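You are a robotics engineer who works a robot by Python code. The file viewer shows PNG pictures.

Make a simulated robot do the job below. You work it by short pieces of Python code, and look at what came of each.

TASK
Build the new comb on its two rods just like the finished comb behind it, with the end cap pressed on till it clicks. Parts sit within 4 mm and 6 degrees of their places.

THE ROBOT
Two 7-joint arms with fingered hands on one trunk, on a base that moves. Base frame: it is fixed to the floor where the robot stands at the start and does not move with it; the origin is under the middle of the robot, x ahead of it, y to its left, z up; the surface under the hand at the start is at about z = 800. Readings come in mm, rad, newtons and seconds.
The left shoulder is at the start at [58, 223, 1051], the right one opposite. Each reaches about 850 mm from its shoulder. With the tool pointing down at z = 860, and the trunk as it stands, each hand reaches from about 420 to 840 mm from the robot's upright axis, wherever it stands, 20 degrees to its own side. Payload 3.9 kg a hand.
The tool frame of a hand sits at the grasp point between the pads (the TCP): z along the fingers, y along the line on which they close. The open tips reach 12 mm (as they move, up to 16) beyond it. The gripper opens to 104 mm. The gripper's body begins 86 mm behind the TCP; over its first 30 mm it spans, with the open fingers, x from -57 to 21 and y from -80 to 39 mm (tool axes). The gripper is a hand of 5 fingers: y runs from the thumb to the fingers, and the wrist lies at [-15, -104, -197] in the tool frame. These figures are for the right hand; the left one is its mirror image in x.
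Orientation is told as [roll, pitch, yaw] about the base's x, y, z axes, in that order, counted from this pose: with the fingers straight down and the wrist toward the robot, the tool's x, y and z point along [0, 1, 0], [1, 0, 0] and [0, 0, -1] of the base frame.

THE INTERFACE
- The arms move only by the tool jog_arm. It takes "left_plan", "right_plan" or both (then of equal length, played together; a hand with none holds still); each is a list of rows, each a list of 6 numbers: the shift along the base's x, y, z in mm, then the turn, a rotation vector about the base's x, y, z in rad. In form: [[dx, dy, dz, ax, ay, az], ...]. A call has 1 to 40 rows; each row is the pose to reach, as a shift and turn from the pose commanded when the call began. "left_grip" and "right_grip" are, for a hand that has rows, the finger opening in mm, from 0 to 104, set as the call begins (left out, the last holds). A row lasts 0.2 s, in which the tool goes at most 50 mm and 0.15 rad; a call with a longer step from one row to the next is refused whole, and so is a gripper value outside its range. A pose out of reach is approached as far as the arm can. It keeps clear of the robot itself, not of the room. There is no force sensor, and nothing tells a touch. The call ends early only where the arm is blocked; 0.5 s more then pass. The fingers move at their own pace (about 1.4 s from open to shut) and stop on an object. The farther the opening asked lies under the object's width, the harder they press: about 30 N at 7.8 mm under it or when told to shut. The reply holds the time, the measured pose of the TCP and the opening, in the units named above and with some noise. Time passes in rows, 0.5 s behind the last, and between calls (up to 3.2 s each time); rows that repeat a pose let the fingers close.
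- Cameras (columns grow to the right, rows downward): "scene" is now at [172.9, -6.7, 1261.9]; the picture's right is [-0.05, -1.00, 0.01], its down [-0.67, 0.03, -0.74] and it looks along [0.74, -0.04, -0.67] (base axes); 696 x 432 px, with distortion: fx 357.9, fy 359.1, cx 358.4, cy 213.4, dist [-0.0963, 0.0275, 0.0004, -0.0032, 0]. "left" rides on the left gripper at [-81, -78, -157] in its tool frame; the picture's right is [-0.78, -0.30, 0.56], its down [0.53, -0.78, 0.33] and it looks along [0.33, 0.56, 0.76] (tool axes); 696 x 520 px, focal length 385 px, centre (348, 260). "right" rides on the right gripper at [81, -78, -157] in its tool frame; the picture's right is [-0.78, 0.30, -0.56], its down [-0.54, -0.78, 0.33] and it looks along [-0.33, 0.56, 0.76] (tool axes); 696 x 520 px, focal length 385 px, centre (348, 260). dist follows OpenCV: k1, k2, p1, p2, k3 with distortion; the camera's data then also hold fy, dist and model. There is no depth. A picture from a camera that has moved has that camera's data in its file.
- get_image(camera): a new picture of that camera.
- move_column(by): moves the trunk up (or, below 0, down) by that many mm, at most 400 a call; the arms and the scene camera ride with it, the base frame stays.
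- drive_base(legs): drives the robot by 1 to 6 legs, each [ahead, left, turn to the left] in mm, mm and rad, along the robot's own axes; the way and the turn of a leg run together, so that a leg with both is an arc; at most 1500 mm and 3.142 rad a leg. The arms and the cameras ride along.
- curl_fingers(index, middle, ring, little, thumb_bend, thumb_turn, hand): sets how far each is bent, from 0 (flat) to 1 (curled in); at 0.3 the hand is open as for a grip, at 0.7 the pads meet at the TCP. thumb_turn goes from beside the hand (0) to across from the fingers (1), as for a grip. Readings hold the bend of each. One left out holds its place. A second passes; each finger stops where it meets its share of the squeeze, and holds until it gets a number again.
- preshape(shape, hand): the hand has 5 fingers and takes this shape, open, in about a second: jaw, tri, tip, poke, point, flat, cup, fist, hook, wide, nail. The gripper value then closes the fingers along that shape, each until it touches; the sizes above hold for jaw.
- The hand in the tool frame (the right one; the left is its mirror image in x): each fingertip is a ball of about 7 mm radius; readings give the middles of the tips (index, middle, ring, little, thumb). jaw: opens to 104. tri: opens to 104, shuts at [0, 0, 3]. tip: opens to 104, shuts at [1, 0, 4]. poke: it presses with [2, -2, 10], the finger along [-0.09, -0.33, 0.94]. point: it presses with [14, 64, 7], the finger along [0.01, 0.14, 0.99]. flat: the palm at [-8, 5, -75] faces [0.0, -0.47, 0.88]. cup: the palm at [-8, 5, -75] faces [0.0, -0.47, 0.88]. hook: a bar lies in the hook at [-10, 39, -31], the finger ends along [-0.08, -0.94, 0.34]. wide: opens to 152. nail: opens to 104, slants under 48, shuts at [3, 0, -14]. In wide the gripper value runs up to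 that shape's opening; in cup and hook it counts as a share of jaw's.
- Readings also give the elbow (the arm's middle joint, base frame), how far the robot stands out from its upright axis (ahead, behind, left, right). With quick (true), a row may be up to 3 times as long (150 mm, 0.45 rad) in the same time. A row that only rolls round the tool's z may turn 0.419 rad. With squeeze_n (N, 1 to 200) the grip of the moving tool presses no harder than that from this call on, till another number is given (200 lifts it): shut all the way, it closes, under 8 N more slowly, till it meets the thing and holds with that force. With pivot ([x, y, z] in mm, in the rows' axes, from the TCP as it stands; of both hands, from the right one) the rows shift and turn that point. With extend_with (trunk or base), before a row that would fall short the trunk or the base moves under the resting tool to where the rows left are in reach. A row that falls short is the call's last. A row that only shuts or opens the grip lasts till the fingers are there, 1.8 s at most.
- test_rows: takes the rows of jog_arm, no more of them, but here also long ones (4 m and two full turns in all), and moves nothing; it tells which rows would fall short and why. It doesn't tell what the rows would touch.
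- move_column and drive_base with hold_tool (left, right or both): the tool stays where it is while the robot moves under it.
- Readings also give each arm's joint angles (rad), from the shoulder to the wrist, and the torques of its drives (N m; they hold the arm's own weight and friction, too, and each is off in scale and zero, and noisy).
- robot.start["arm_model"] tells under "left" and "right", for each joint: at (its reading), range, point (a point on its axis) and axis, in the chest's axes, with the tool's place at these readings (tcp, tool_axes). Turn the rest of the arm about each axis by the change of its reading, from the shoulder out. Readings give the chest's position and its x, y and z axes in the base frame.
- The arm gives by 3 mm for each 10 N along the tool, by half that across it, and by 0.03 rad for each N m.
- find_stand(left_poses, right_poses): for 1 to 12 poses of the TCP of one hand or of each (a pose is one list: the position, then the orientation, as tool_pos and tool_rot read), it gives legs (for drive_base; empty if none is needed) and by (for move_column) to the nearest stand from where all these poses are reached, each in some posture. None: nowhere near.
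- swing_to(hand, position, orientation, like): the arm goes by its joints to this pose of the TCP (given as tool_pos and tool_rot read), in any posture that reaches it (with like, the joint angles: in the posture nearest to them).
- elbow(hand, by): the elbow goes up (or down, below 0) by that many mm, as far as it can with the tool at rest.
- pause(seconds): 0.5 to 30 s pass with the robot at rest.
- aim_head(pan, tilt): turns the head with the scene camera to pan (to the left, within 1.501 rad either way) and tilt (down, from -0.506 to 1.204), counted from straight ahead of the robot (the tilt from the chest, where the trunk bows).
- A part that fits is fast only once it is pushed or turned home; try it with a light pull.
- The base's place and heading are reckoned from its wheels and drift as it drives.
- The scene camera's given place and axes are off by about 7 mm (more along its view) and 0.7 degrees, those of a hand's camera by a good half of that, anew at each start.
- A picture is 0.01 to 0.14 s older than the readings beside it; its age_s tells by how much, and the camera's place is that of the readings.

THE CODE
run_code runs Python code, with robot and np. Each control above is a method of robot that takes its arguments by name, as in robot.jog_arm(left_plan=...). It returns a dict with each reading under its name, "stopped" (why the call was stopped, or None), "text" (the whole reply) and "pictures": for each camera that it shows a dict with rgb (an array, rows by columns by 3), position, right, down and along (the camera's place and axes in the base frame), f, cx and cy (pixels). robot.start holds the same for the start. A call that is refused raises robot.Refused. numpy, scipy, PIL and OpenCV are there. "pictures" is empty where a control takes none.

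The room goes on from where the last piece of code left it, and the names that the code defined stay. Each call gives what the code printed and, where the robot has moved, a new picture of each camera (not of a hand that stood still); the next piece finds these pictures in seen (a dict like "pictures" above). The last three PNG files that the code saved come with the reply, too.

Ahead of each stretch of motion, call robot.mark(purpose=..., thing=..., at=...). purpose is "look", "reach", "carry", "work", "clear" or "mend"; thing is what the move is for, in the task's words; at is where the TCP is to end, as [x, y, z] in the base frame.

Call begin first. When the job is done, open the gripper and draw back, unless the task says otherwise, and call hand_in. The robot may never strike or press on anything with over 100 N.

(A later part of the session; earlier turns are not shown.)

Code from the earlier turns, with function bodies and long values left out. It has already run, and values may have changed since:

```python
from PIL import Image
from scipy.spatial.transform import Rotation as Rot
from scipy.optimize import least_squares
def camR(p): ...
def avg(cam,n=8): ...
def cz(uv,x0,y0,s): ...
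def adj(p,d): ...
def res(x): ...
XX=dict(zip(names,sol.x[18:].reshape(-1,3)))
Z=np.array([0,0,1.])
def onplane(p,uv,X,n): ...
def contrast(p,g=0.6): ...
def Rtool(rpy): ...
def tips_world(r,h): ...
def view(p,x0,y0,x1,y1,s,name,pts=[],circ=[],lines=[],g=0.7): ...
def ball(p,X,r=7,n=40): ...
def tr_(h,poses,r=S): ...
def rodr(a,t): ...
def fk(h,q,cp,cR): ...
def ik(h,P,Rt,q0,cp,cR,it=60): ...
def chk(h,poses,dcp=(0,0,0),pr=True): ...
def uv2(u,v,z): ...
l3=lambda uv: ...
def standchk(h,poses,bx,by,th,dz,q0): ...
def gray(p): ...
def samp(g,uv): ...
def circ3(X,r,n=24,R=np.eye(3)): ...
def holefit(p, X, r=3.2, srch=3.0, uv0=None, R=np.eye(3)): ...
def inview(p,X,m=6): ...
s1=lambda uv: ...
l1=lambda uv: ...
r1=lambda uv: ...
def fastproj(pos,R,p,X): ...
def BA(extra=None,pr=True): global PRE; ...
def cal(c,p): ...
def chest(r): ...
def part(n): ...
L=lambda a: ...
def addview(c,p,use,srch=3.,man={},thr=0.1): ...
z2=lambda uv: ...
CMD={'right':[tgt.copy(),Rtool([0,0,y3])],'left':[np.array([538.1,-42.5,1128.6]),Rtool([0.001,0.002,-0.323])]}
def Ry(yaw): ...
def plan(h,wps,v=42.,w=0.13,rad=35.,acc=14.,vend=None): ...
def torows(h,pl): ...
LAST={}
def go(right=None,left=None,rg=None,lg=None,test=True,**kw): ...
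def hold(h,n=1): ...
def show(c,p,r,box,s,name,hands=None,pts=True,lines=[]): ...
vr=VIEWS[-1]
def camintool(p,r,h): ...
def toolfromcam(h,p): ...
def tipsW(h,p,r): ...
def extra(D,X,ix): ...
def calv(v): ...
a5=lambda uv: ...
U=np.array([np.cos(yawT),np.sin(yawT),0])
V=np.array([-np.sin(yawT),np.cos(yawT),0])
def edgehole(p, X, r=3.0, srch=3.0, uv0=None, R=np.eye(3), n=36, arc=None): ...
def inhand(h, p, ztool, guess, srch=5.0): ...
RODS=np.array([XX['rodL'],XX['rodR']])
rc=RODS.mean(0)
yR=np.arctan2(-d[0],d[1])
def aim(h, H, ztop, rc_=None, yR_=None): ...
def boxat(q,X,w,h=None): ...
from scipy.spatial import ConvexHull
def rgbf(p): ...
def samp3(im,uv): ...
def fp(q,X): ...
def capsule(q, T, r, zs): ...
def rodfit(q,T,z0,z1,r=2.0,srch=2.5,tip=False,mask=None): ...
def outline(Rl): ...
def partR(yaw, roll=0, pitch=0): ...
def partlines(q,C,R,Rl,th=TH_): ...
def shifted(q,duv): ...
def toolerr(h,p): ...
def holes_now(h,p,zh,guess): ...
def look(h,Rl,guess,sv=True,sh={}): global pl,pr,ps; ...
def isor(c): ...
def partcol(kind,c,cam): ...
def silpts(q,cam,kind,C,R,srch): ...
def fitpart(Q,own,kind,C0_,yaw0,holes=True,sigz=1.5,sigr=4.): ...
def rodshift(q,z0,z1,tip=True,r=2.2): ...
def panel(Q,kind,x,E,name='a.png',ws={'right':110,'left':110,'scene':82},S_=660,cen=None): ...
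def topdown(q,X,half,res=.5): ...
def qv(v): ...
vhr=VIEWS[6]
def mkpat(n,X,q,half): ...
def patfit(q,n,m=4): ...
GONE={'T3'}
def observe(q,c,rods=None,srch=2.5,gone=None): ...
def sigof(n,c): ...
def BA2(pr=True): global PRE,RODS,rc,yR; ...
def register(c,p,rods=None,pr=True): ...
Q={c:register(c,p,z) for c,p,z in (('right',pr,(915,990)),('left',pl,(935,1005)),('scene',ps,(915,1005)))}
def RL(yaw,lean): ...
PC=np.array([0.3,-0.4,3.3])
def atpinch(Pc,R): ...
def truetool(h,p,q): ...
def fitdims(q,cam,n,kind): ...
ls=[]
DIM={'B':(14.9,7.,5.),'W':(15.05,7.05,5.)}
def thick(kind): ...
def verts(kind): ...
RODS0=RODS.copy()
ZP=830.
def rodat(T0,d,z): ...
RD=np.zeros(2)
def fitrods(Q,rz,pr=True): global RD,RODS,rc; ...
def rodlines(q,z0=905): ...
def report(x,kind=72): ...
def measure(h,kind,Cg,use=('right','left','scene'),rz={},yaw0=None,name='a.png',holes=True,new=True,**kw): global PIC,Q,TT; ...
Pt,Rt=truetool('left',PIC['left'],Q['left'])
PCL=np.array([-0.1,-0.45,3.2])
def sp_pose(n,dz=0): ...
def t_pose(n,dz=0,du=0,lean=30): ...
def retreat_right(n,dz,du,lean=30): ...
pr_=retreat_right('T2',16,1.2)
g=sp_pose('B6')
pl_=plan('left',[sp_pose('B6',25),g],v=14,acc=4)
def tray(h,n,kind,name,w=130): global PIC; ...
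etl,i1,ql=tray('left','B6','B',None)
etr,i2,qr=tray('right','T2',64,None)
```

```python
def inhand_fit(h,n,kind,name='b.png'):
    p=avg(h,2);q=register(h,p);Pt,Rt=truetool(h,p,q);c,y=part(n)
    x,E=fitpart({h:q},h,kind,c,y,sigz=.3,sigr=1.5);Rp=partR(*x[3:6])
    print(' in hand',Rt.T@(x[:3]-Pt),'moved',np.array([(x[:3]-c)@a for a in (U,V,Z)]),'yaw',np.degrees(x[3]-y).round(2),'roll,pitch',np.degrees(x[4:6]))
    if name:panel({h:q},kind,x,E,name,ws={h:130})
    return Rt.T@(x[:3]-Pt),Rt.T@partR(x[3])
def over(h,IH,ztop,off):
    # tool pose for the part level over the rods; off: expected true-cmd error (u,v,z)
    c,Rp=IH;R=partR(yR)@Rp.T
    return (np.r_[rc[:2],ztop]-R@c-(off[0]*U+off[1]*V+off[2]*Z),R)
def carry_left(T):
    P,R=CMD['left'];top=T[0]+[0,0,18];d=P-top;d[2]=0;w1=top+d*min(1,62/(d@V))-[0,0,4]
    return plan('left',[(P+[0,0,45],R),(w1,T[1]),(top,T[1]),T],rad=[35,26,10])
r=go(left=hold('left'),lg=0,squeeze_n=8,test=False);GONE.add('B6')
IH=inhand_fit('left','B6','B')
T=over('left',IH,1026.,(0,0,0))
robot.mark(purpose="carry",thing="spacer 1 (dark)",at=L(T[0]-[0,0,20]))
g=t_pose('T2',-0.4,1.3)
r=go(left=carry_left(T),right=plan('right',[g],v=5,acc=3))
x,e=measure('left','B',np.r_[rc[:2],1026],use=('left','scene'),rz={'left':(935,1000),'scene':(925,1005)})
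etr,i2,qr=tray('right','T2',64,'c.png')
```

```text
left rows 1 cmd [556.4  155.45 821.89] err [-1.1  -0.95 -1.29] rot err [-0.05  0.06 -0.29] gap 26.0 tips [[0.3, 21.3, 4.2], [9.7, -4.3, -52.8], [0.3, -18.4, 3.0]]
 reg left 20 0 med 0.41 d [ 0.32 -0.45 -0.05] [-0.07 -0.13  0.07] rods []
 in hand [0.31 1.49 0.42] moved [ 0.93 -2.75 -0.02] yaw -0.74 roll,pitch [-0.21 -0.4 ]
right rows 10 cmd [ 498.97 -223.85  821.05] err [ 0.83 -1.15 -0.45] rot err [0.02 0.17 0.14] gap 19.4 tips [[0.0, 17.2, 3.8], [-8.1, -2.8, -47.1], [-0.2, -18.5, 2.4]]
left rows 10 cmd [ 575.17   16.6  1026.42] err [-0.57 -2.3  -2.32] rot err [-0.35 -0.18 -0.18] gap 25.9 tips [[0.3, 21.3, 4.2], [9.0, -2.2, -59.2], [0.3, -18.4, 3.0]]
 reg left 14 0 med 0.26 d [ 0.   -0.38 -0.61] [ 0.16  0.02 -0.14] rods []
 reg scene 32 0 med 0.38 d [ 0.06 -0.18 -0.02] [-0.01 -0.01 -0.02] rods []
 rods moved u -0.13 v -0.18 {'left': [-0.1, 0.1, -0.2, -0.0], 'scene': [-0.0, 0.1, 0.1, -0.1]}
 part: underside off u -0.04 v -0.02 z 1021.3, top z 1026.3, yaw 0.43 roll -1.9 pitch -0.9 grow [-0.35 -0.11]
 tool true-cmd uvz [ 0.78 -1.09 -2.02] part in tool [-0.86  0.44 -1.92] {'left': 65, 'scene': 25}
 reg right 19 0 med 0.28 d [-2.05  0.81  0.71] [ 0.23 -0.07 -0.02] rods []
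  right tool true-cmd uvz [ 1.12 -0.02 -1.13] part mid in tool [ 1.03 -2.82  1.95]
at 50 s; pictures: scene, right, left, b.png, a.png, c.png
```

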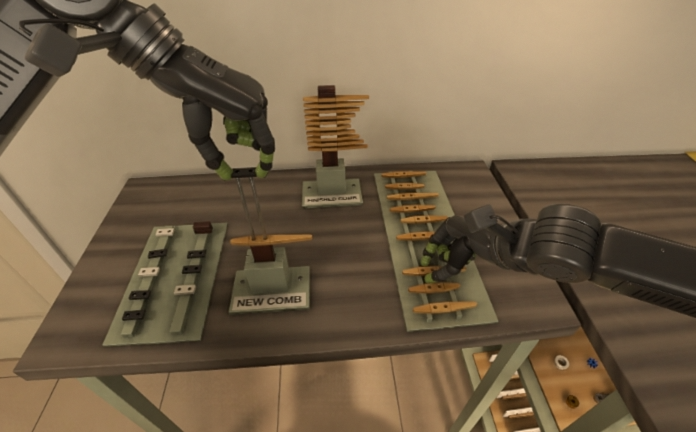

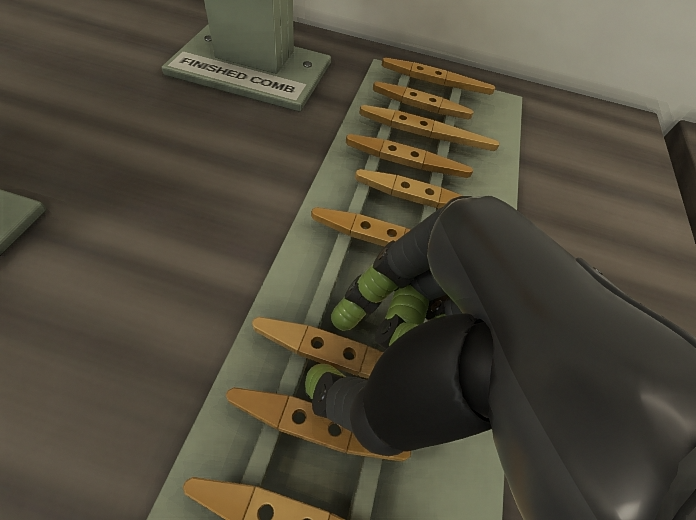

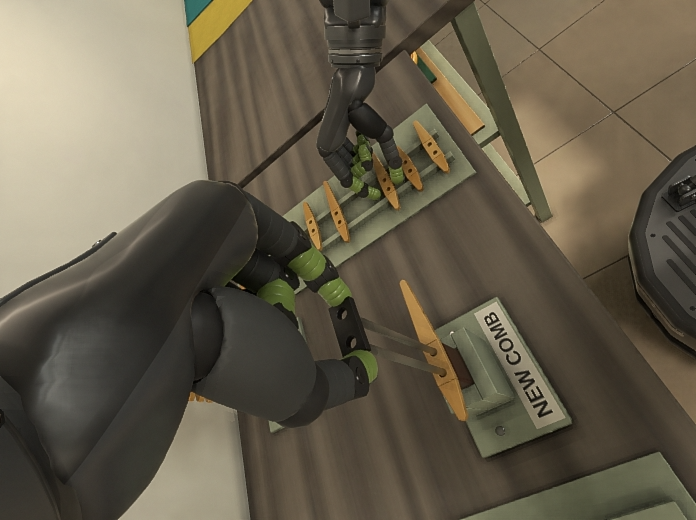

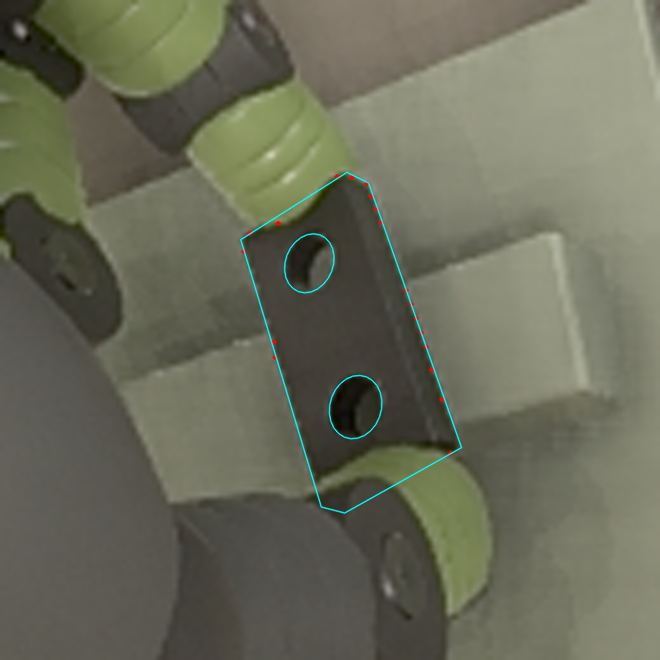

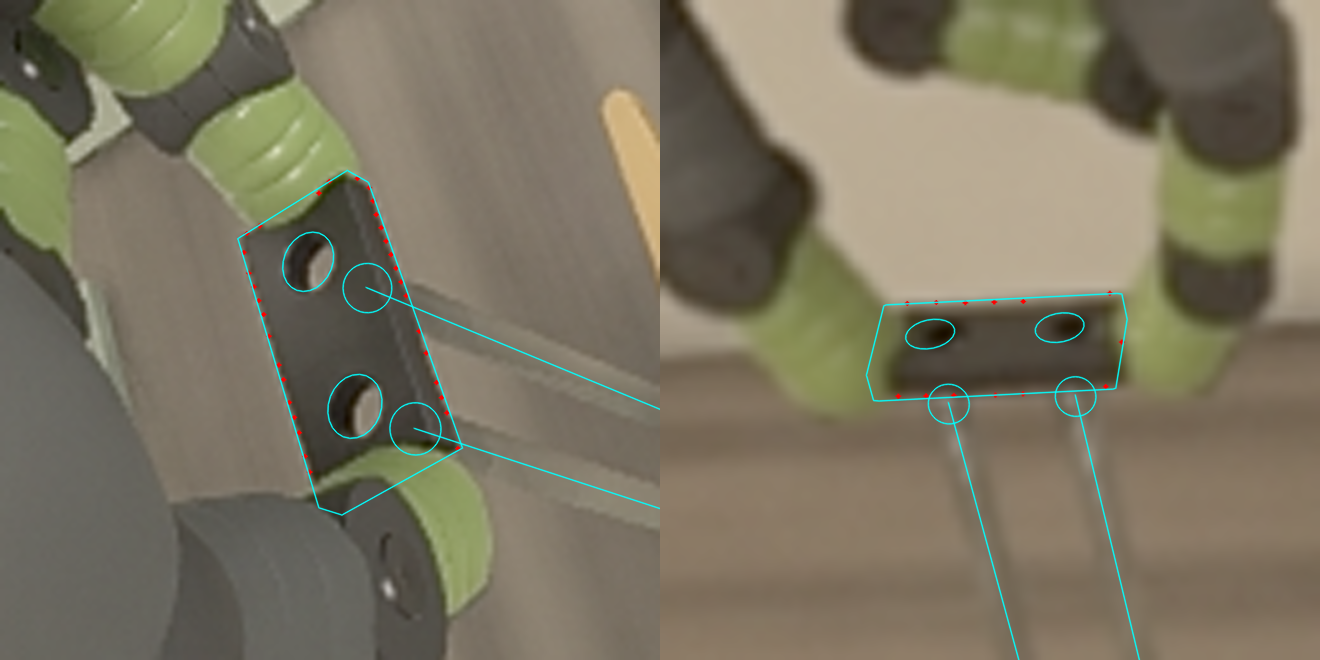

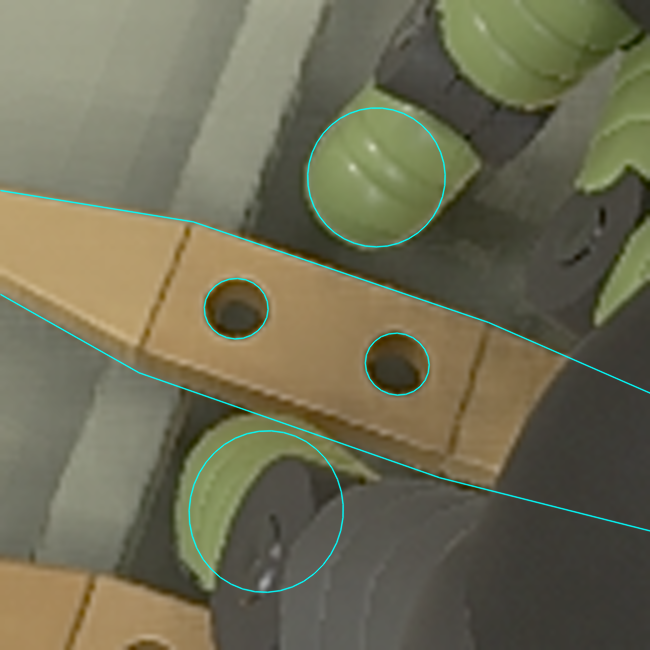

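```python
def thread(h,e,dyaw,steps,pc=None):
    P,R=CMD[h];Rn=rodr(Z,-dyaw)@R;c=P+R@(np.zeros(3) if pc is None else pc);off=Rn@(np.zeros(3) if pc is None else pc)
    return [(c-e-[0,0,d]-off,Rn) for d in steps]
r=go(left=thread('left',0.4*U-0.4*V,x[3]-yR,(0.5,2,4,6,9,13,17,19)),test=False)
x,e=measure('left','B',np.r_[rc[:2],1007],use=('left','scene'),rz={'left':(935,985),'scene':(925,995)},holes=False)
```

```text
left rows 8 cmd [ 574.9    17.09 1007.42] err [-0.9  -2.19 -0.82] rot err [-0.21 -0.1  -0.21] gap 25.9 tips [[0.3, 21.3, 4.2], [9.0, -2.2, -59.2], [0.3, -18.4, 3.0]]
 reg left 14 0 med 0.35 d [ 0.39  0.69 -0.6 ] [-0.08  0.08  0.06] rods []
 reg scene 32 0 med 0.36 d [ 0.03 -0.13  0.06] [-0.01 -0.01 -0.01] rods []
 rods moved u -0.55 v -0.87 {'left': [-0.1, 0.0, -0.1, 0.0], 'scene': [-0.1, -0.1, 0.1, -0.0]}
 part: underside off u -0.46 v 0.38 z 1002.0, top z 1007.0, yaw 0.32 roll 3.6 pitch -2.2 grow [0.02 0.07]
 tool true-cmd uvz [-0.1  -1.52 -1.06] part in tool [ 0.1   0.74 -0.63] {'left': 65, 'scene': 21}
at 52 s; pictures: scene, left, a.png
```

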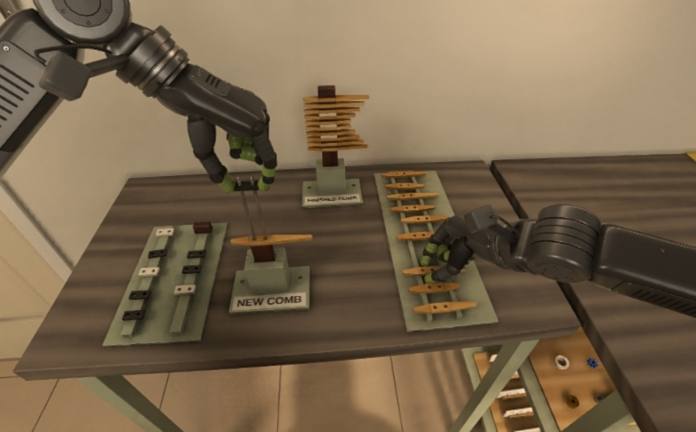

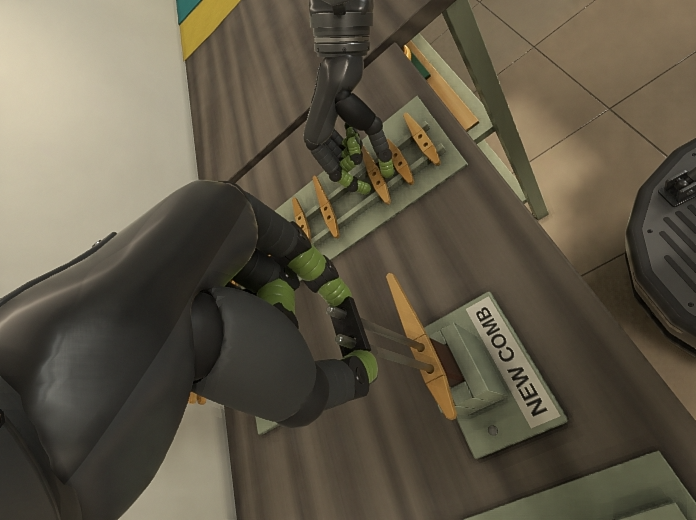

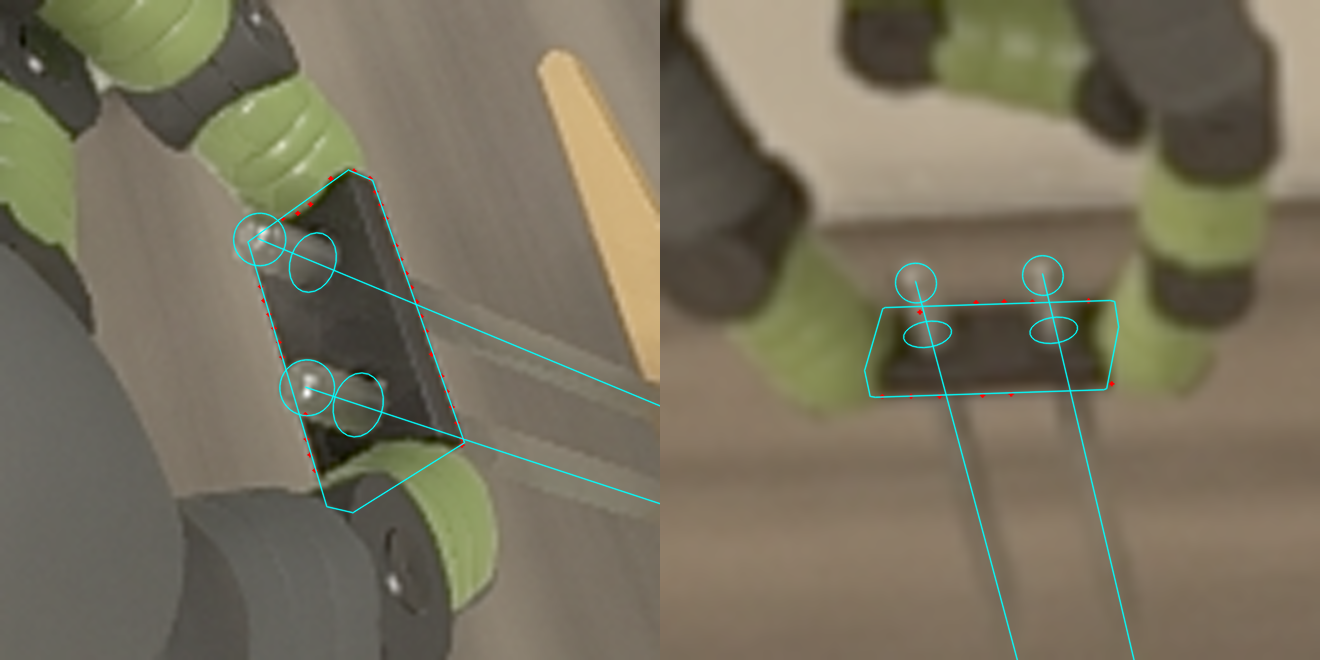

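```python
robot.mark(purpose="clear",thing="spacer 1 (dark)",at=L(CMD['left'][0]+[0,0,30]))
r=go(left=hold('left'),lg=38,right=[(CMD['right'][0]+[0,0,1.0]-0.5*U,CMD['right'][1])],test=False)
robot.mark(purpose="reach",thing="tooth 2",at=L(CMD['right'][0]))
r=go(right=hold('right'),rg=0,squeeze_n=8,test=False);GONE.add('T2')
IH=inhand_fit('right','T2',64)
view(avg('scene',2),200,140,340,280,7,'a.png');view(avg('left',2),300,250,500,450,5,'c.png');
```

```text
right rows 1 cmd [ 498.49 -223.71  822.05] err [ 1.11 -0.79 -0.95] rot err [-0.02  0.07  0.14] gap 19.4 tips [[0.0, 17.2, 3.8], [-8.1, -2.8, -47.1], [-0.2, -18.5, 2.4]]
left rows 1 cmd [ 574.9    17.09 1007.42] err [-0.8  -2.19 -0.62] rot err [-0.21 -0.1  -0.21] gap 28.7 tips [[0.2, 23.4, 4.3], [9.0, -2.2, -59.2], [0.1, -21.6, 2.6]]
right rows 1 cmd [ 498.49 -223.71  822.05] err [ 1.01 -0.99 -1.25] rot err [0.02 0.17 0.14] gap 10.1 tips [[1.6, 11.0, 4.0], [-7.7, -3.8, -52.9], [-0.2, -12.7, 3.2]]
 reg right 18 0 med 0.24 d [-0.65  1.06  1.66] [ 0.14 -0.06 -0.04] rods []
 in hand [ 1.41 -0.95  0.21] moved [ 2.06 -0.25 -0.06] yaw 1.97 roll,pitch [-0.19 -0.77]
at 54 s; pictures: scene, right, left, b.png, a.png, c.png
```

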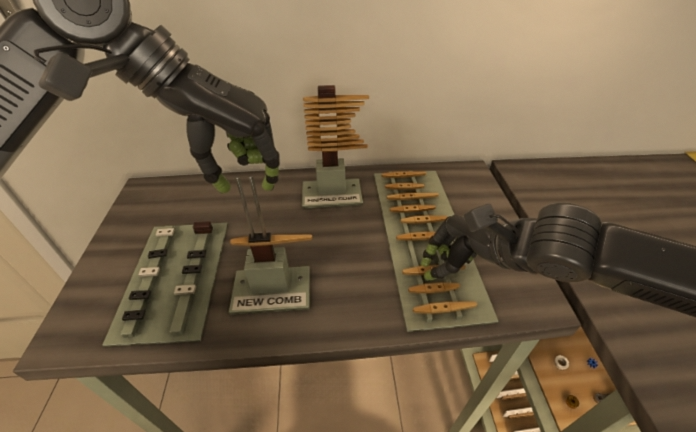

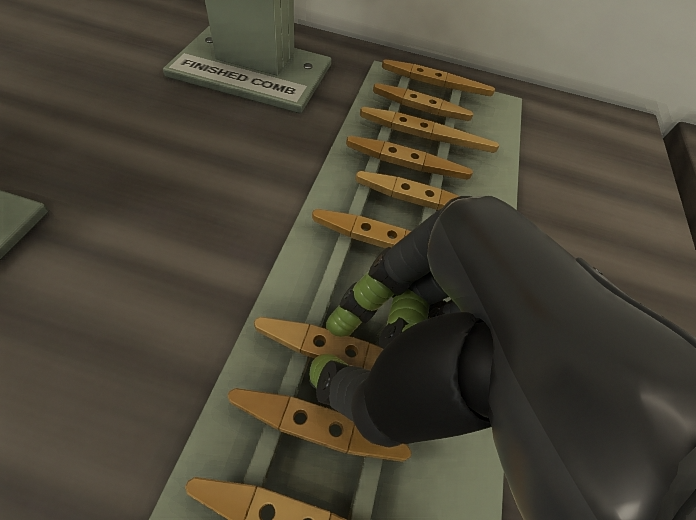

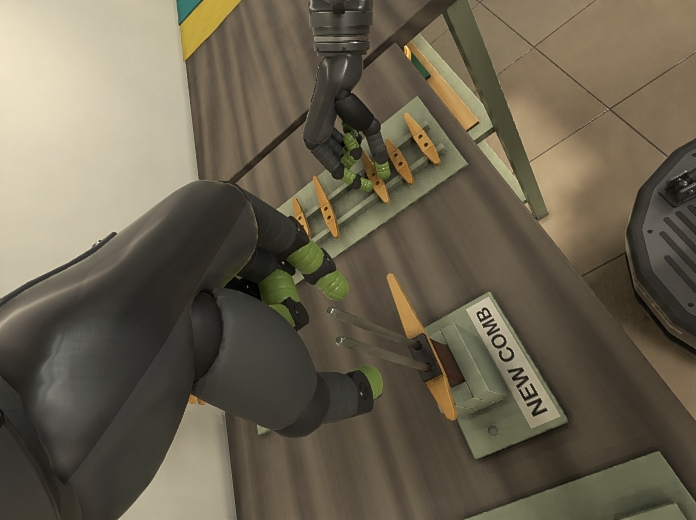

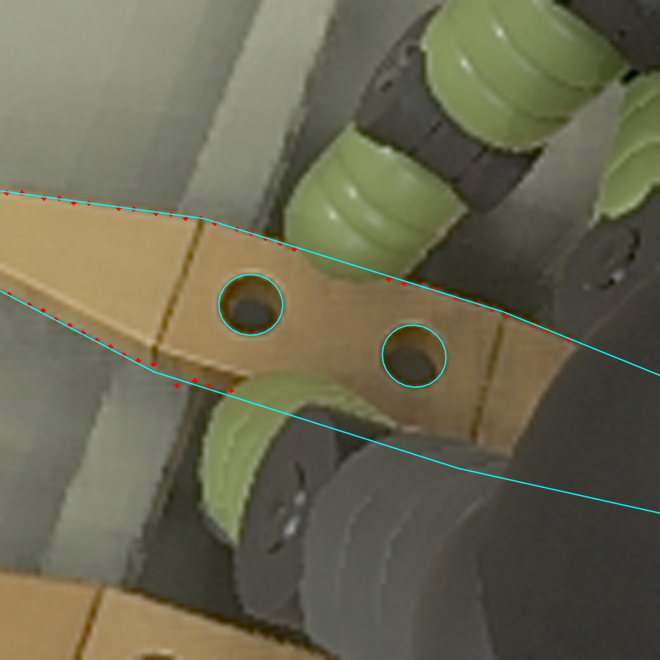

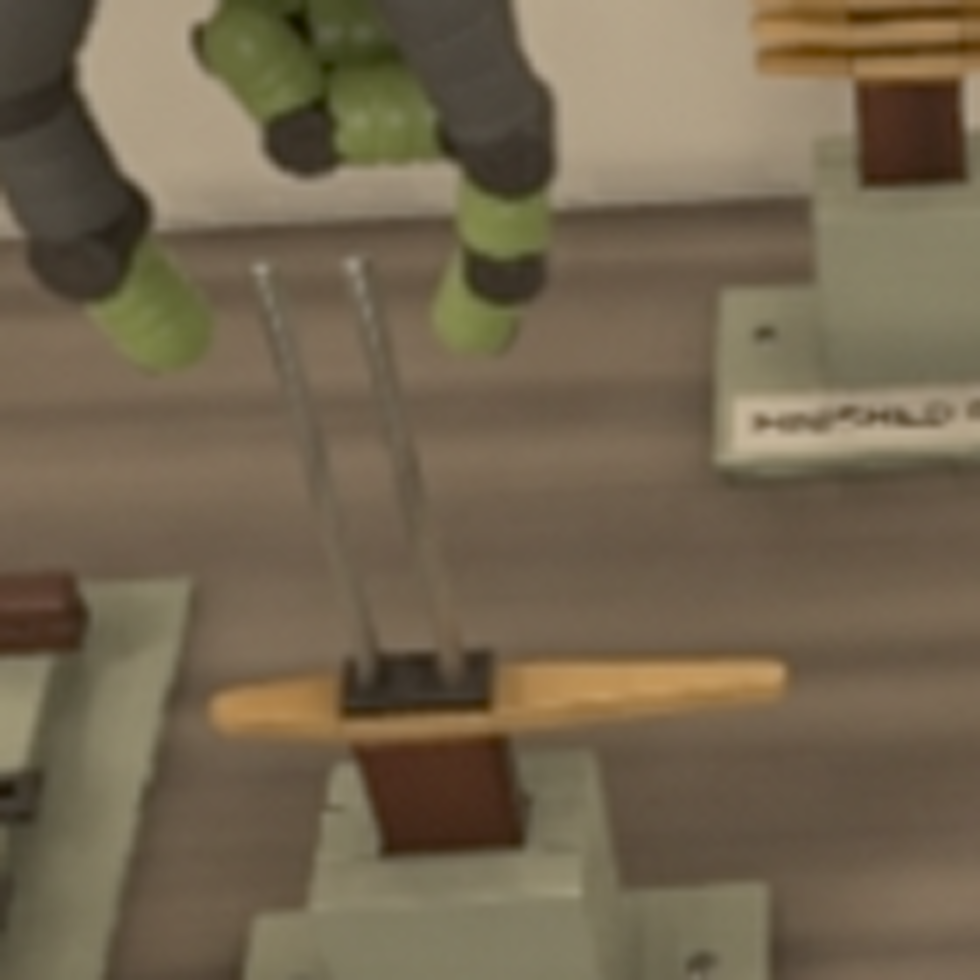

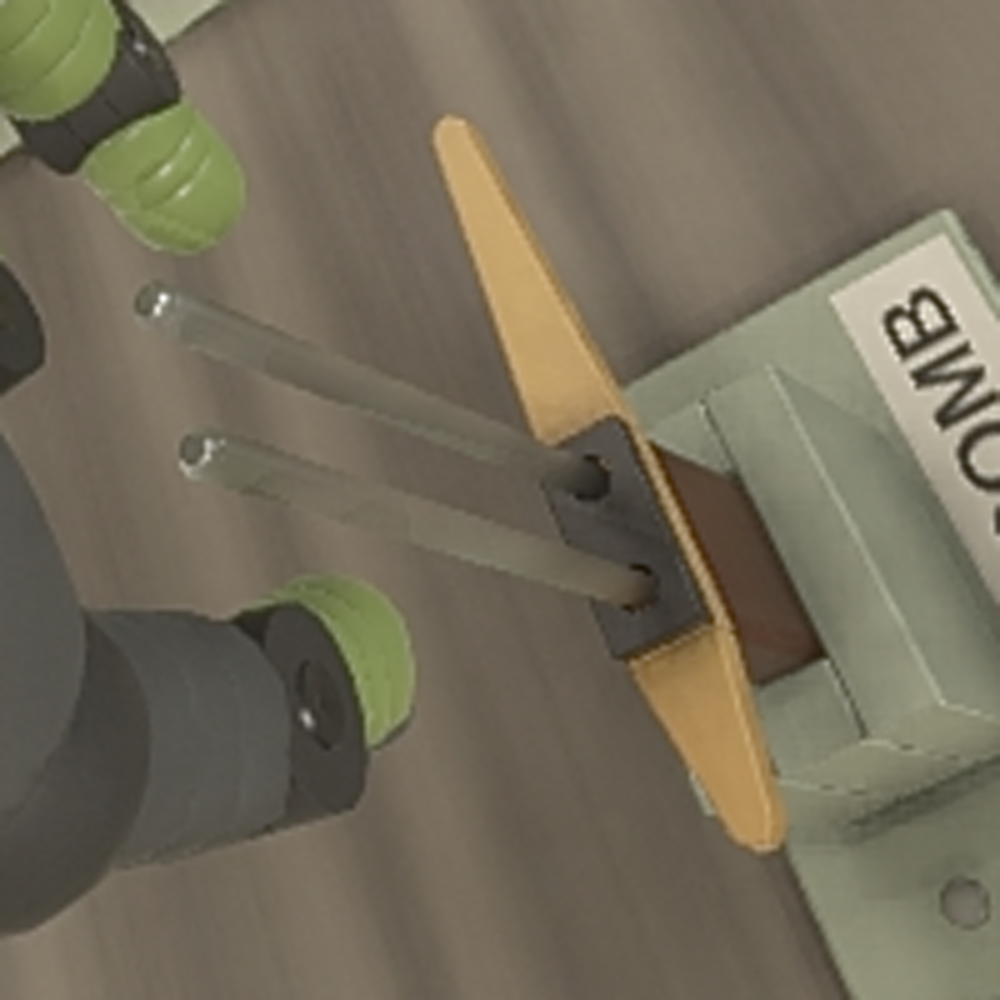

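```python
def retreat_left(n,dz=98):
    P,R=CMD['left'];T=sp_pose(n,dz) if isinstance(n,str) else n;top=np.r_[P[:2],1046.];d=T[0]-top;d[2]=0
    return plan('left',[(top,R),(top+d*min(1,70/(d@V))-[0,0,2],R),T],rad=[12,45])
def carry_right(T):
    P,R=CMD['right'];top=T[0]+[0,0,16];d=P-top;d[2]=0;w1=top+d*min(1,75/-(d@V))
    return plan('right',[(P+[0,0,45],R),(w1,T[1]),(top,T[1]),T],rad=[35,40,10])
RD=np.array([0,0.]);RODS=RODS0.copy();rc=RODS.mean(0)
T=over('right',IH,1028.,(1.1,0.4,-0.4))
robot.mark(purpose="carry",thing="tooth 2",at=L(np.r_[T[0][:2],922]))
r=go(right=carry_right(T),left=retreat_left('B3'))
RZT={'right':(950,1000),'left':(950,1005),'scene':(945,1005)}
x,e=measure('right',64,np.r_[rc[:2],1028],rz=RZT)
```

```text
right rows 12 cmd [ 574.39   13.71 1027.88] err [ 0.71 -0.81 -0.38] rot err [ 0.1  -0.15  0.02] gap 9.7 tips [[1.6, 11.0, 4.0], [-8.2, -2.1, -58.3], [-0.2, -12.7, 3.2]]
left rows 12 cmd [581.85 218.39 919.9 ] err [-2.45 -0.19 -0.3 ] rot err [-0.43 -0.05 -0.24] gap 36.9 tips [[-0.8, 25.9, 5.0], [9.3, -3.8, -47.3], [0.4, -27.0, 2.9]]
 reg right 9 0 med 0.23 d [-0.05 -0.1   1.59] [ 0.17  0.   -0.03] rods []
 reg left 27 0 med 0.31 d [-0.42 -0.03 -0.6 ] [-0.06 -0.05 -0.09] rods []
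 reg scene 30 0 med 0.24 d [ 0.09 -0.11 -0.02] [-0.01 -0.02 -0.01] rods []
 rods moved u -0.16 v -0.12 {'right': [-0.2, 0.7], 'left': [-0.4, -0.0, 2.6, 1.9], 'scene': [-0.1, -0.0, -0.1, -0.1]}
 part: underside off u 1.20 v -0.53 z 1022.0, top z 1028.0, yaw -1.35 roll 1.4 pitch -1.8 grow [-0.11 -0.01 -0.04]
 tool true-cmd uvz [ 2.07 -0.73 -0.68] part in tool [ 1.82 -0.75  0.09] {'right': 116, 'left': 68, 'scene': 73}
at 58 s; pictures: scene, right, left, a.png
```

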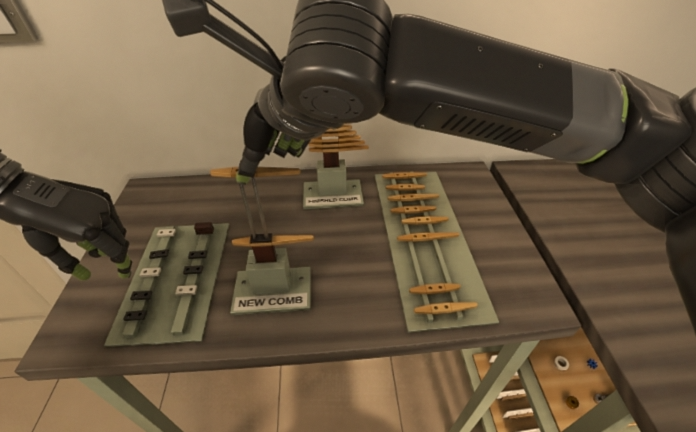

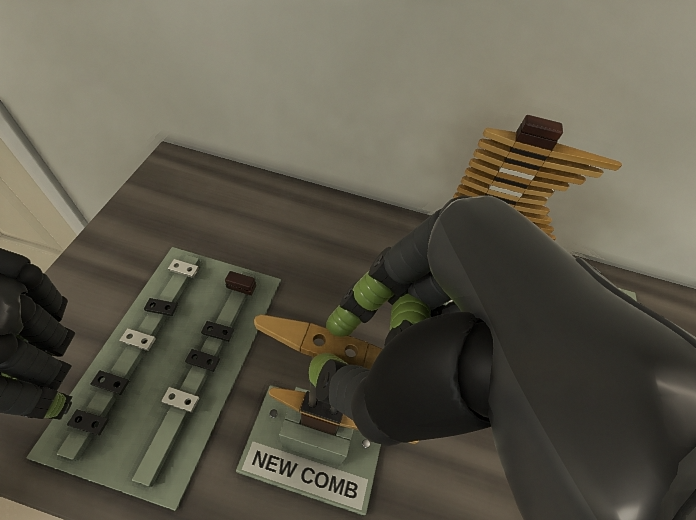

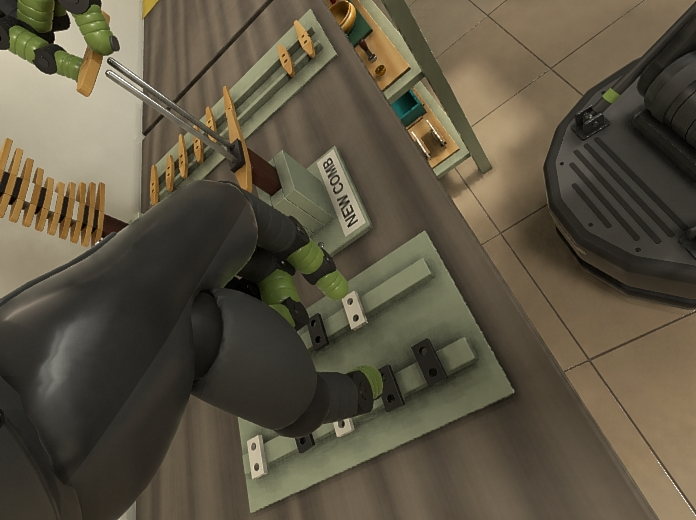

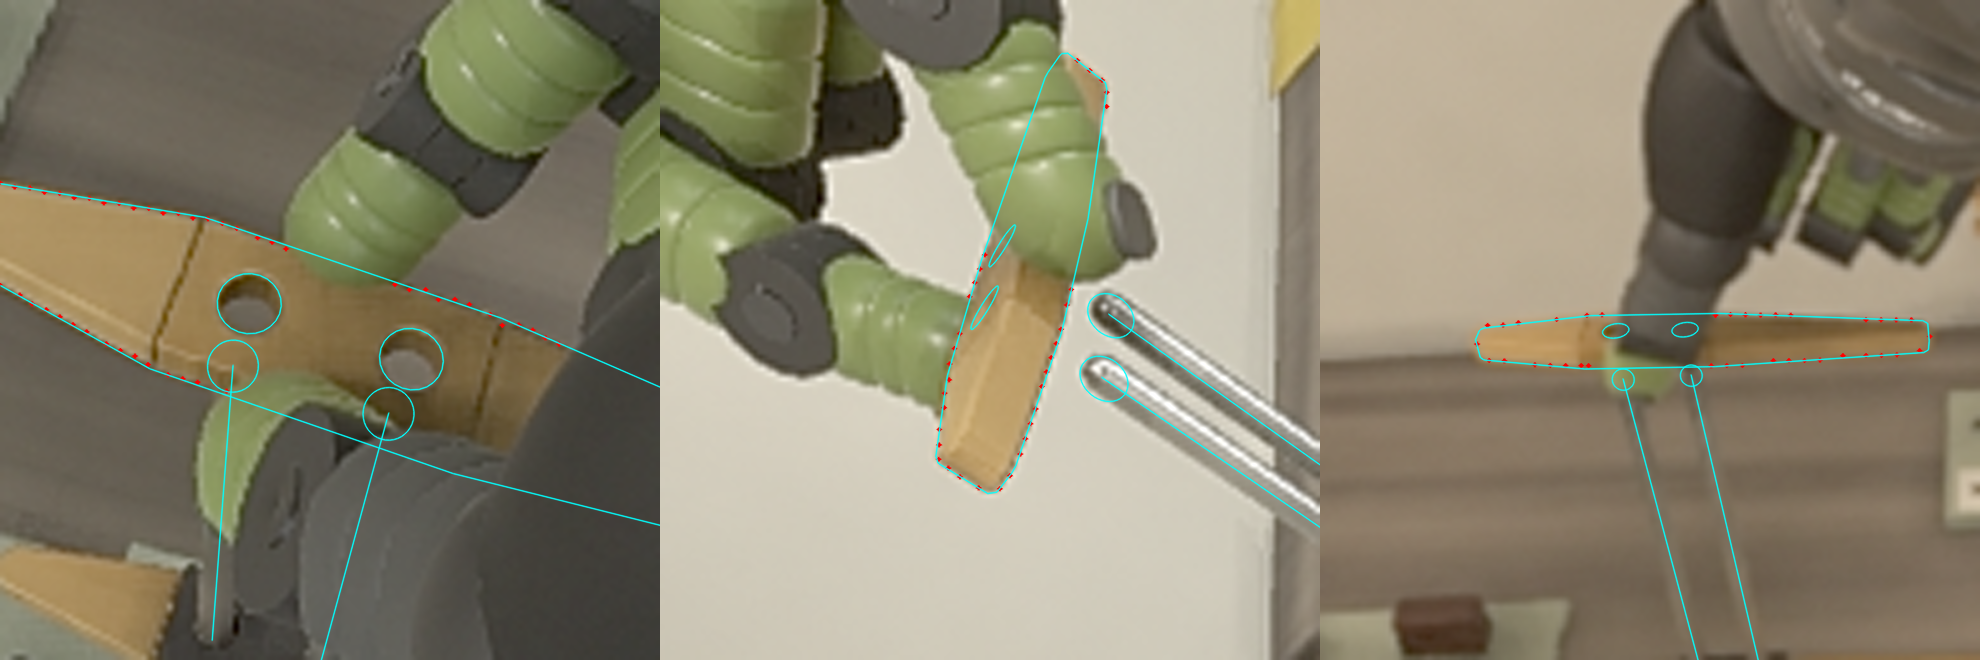

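```python
def corr(h,x,e,steps,kind,level=True):
    # rows that bring the part's underside over the rods, level and square, while sinking by steps
    P,R=CMD[h];Rp=partR(*x[3:6]);Rw=partR(yR,x[4]*(0.5 if level else 1),0 if level else x[5])@Rp.T
    b=x[:3]-thick(kind)*Rp[:,2];Pn=b+Rw@(P-b)-e
    return [(Pn-[0,0,d],Rw@R) for d in steps]
d=x[2]-6-1019.2
r=go(right=corr('right',x,e,(d*.5,d),64),test=False)
x,e=measure('right',64,np.r_[rc[:2],1025.2],rz={'left':(950,1005),'scene':(945,1005)},name='b.png')
if np.linalg.norm(e)<1.3:
    r=go(right=corr('right',x,e,(0.3,1.5,3,5,8,11,14),64),test=False)
    x,e=measure('right',64,np.r_[rc[:2],1011],rz={'left':(945,995),'scene':(945,995)},holes=False)
```

```text
right rows 2 cmd [ 573.38   14.71 1025.06] err [-1.48 -0.51  0.84] rot err [0.05 0.01 0.05] gap 9.7 tips [[1.6, 11.0, 4.0], [-8.2, -2.1, -58.3], [-0.2, -12.7, 3.2]]
 reg right 10 0 med 0.21 d [-0.01  0.2   0.61] [0.01 0.07 0.02] rods []
 reg left 27 0 med 0.37 d [-0.42  0.1  -0.52] [-0.05 -0.05 -0.08] rods []
 reg scene 30 0 med 0.36 d [-0.   -0.08  0.05] [-0.01 -0.01 -0.01] rods []
 rods moved u -0.18 v -0.27 {'right': [], 'left': [-0.4, 0.0, 2.7, 1.9], 'scene': [-0.2, 0.0, -0.1, 0.1]}
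 part: underside off u -0.92 v 0.44 z 1019.5, top z 1025.5, yaw 0.28 roll -0.6 pitch -0.2 grow [-0.05 -0.24  0.  ]
 tool true-cmd uvz [ 0.94 -0.42  0.08] part in tool [ 1.61 -0.68  0.47] {'right': 105, 'left': 50, 'scene': 77}
right rows 7 cmd [ 574.17   14.05 1011.07] err [ 0.23 -0.65  0.63] rot err [-0.   -0.16  0.04] gap 9.6 tips [[1.6, 11.0, 4.0], [-8.2, -2.1, -58.3], [-0.2, -12.7, 3.2]]
 reg right 11 0 med 0.30 d [0.03 0.23 0.91] [ 0.1   0.03 -0.01] rods []
 reg left 27 0 med 0.36 d [-0.33  0.   -0.66] [-0.05 -0.05 -0.09] rods []
 reg scene 30 0 med 0.33 d [-0.04 -0.05  0.07] [-0.   -0.01 -0.02] rods []
 rods moved u 0.05 v -0.33 {'right': [], 'left': [-0.1, 0.2, 0.3, -0.4], 'scene': [-0.1, 0.1, -0.0, -0.2]}
 part: underside off u 0.31 v 0.31 z 1005.5, top z 1011.5, yaw 0.11 roll 2.2 pitch 0.2 grow [-0.26 -0.02  0.11]
 tool true-cmd uvz [ 1.65 -0.52 -0.3 ] part in tool [ 2.14 -0.59  0.28] {'right': 106, 'left': 52, 'scene': 66}
at 60 s; pictures: scene, right, b.png, a.png
```

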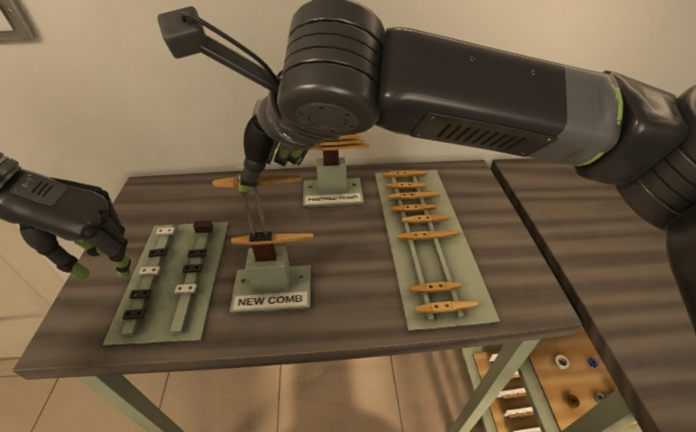

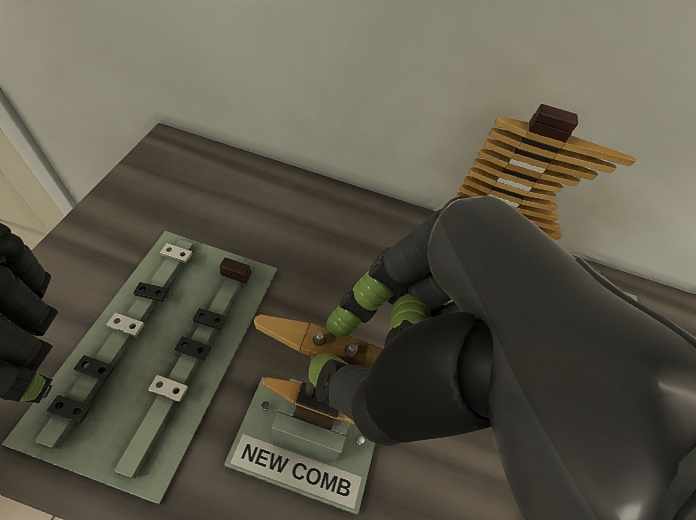

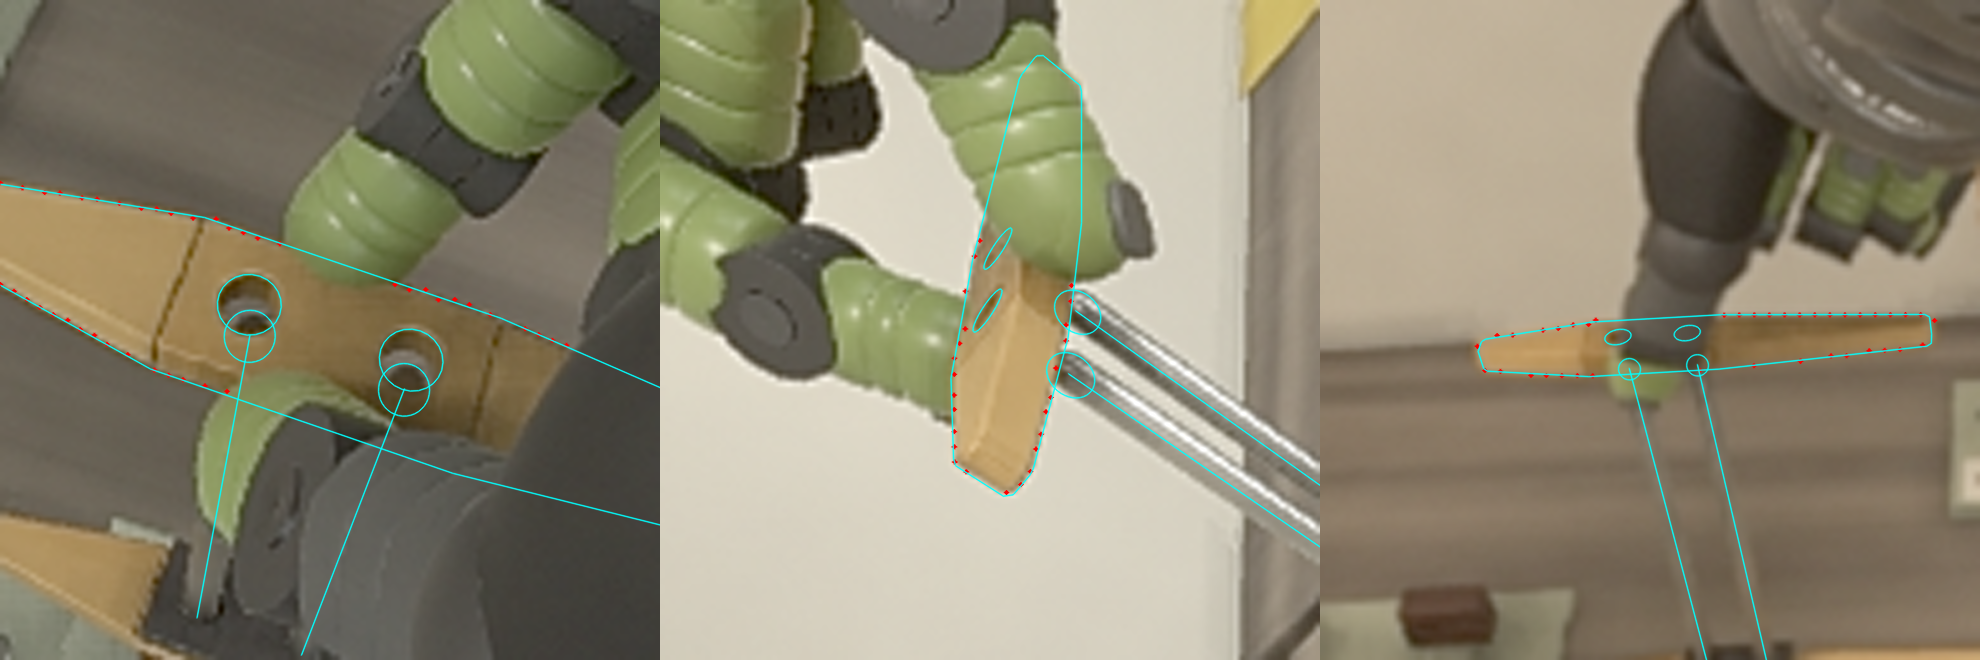

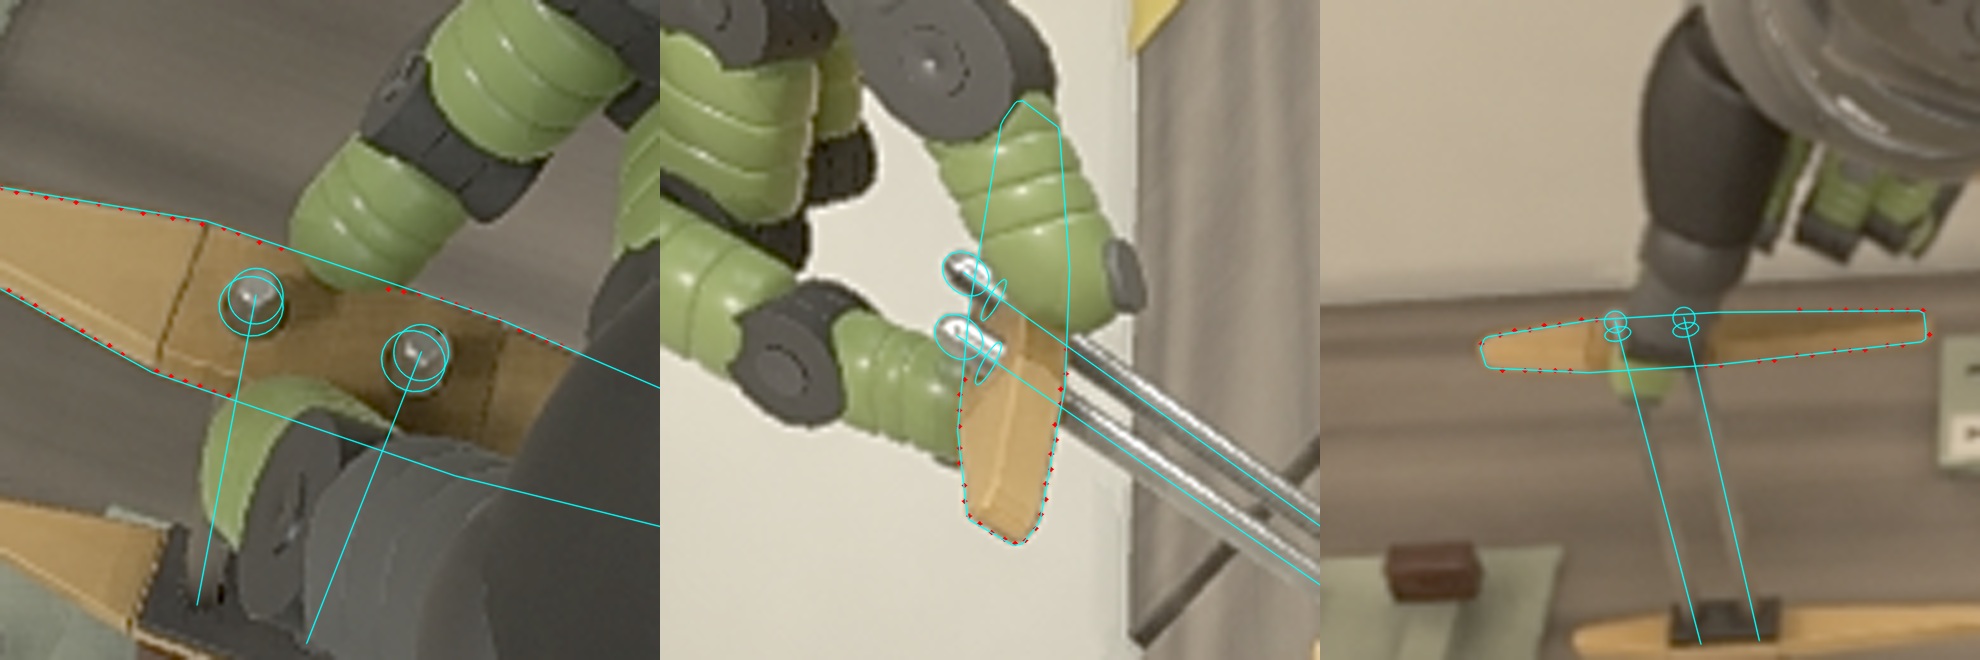

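```python
def seatz(k): return 910.8+11*(k-1)
def slide_right(x,e,k):
    P,R=CMD['right'];dz=x[2]-seatz(k)+0.1;f=min(1,dz/60)
    P2=P-[0,0,dz]-0.5*e+f*(0.4*U-1.3*V)
    return plan('right',[(P2,R)],v=16,acc=5)
robot.mark(purpose="work",thing="slide tooth 2 down the rods",at=L(np.r_[CMD['right'][0][:2],921.5]))
r=go(right=slide_right(x,e,2),test=False)
robot.mark(purpose="clear",thing="tooth 2",at=L(CMD['right'][0]+[0,0,22]))
r=go(right=hold('right'),rg=19,test=False)
x,e=measure('right',64,np.r_[rc[:2],seatz(2)],rz={'right':(960,1012),'left':(950,1010),'scene':(950,1010)},holes=False)
```

```text
right rows 8 cmd [574.    12.58 921.25] err [-0.3   0.22 -0.35] rot err [ 0.03 -0.05  0.15] gap 9.6 tips [[1.6, 11.0, 4.0], [-8.2, -2.1, -58.3], [0.8, -13.2, 3.1]]
right rows 1 cmd [574.    12.58 921.25] err [-0.2   0.02 -0.05] rot err [-0.   -0.16  0.15] gap 17.3 tips [[-0.7, 16.3, 4.3], [-8.7, -3.1, -49.8], [-0.3, -17.8, 3.3]]
 reg right 24 0 med 0.46 d [ 0.36 -0.58  0.06] [0.06 0.01 0.01] rods []
 reg left 23 0 med 0.33 d [-0.4  -0.13 -0.62] [-0.07 -0.05 -0.09] rods []
 reg scene 17 0 med 0.08 d [-0.02 -0.04  0.12] [ 0.   -0.02 -0.03] rods []
 rods moved u -0.50 v -0.50 {'right': [0.1, 0.0, 0.1, -0.1], 'left': [-0.4, -0.1, 0.3, 1.4], 'scene': [0.1, -0.2, -1.4, -0.1]}
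 part: underside off u -0.44 v -0.17 z 916.5, top z 922.4, yaw -0.79 roll 3.3 pitch -0.8 grow [-0.12 -0.07  0.01]
 tool true-cmd uvz [0.92 0.28 0.21] part in tool [ 2.37 -1.02  0.13] {'right': 113, 'left': 32, 'scene': 29}
at 64 s; pictures: scene, right, a.png
```

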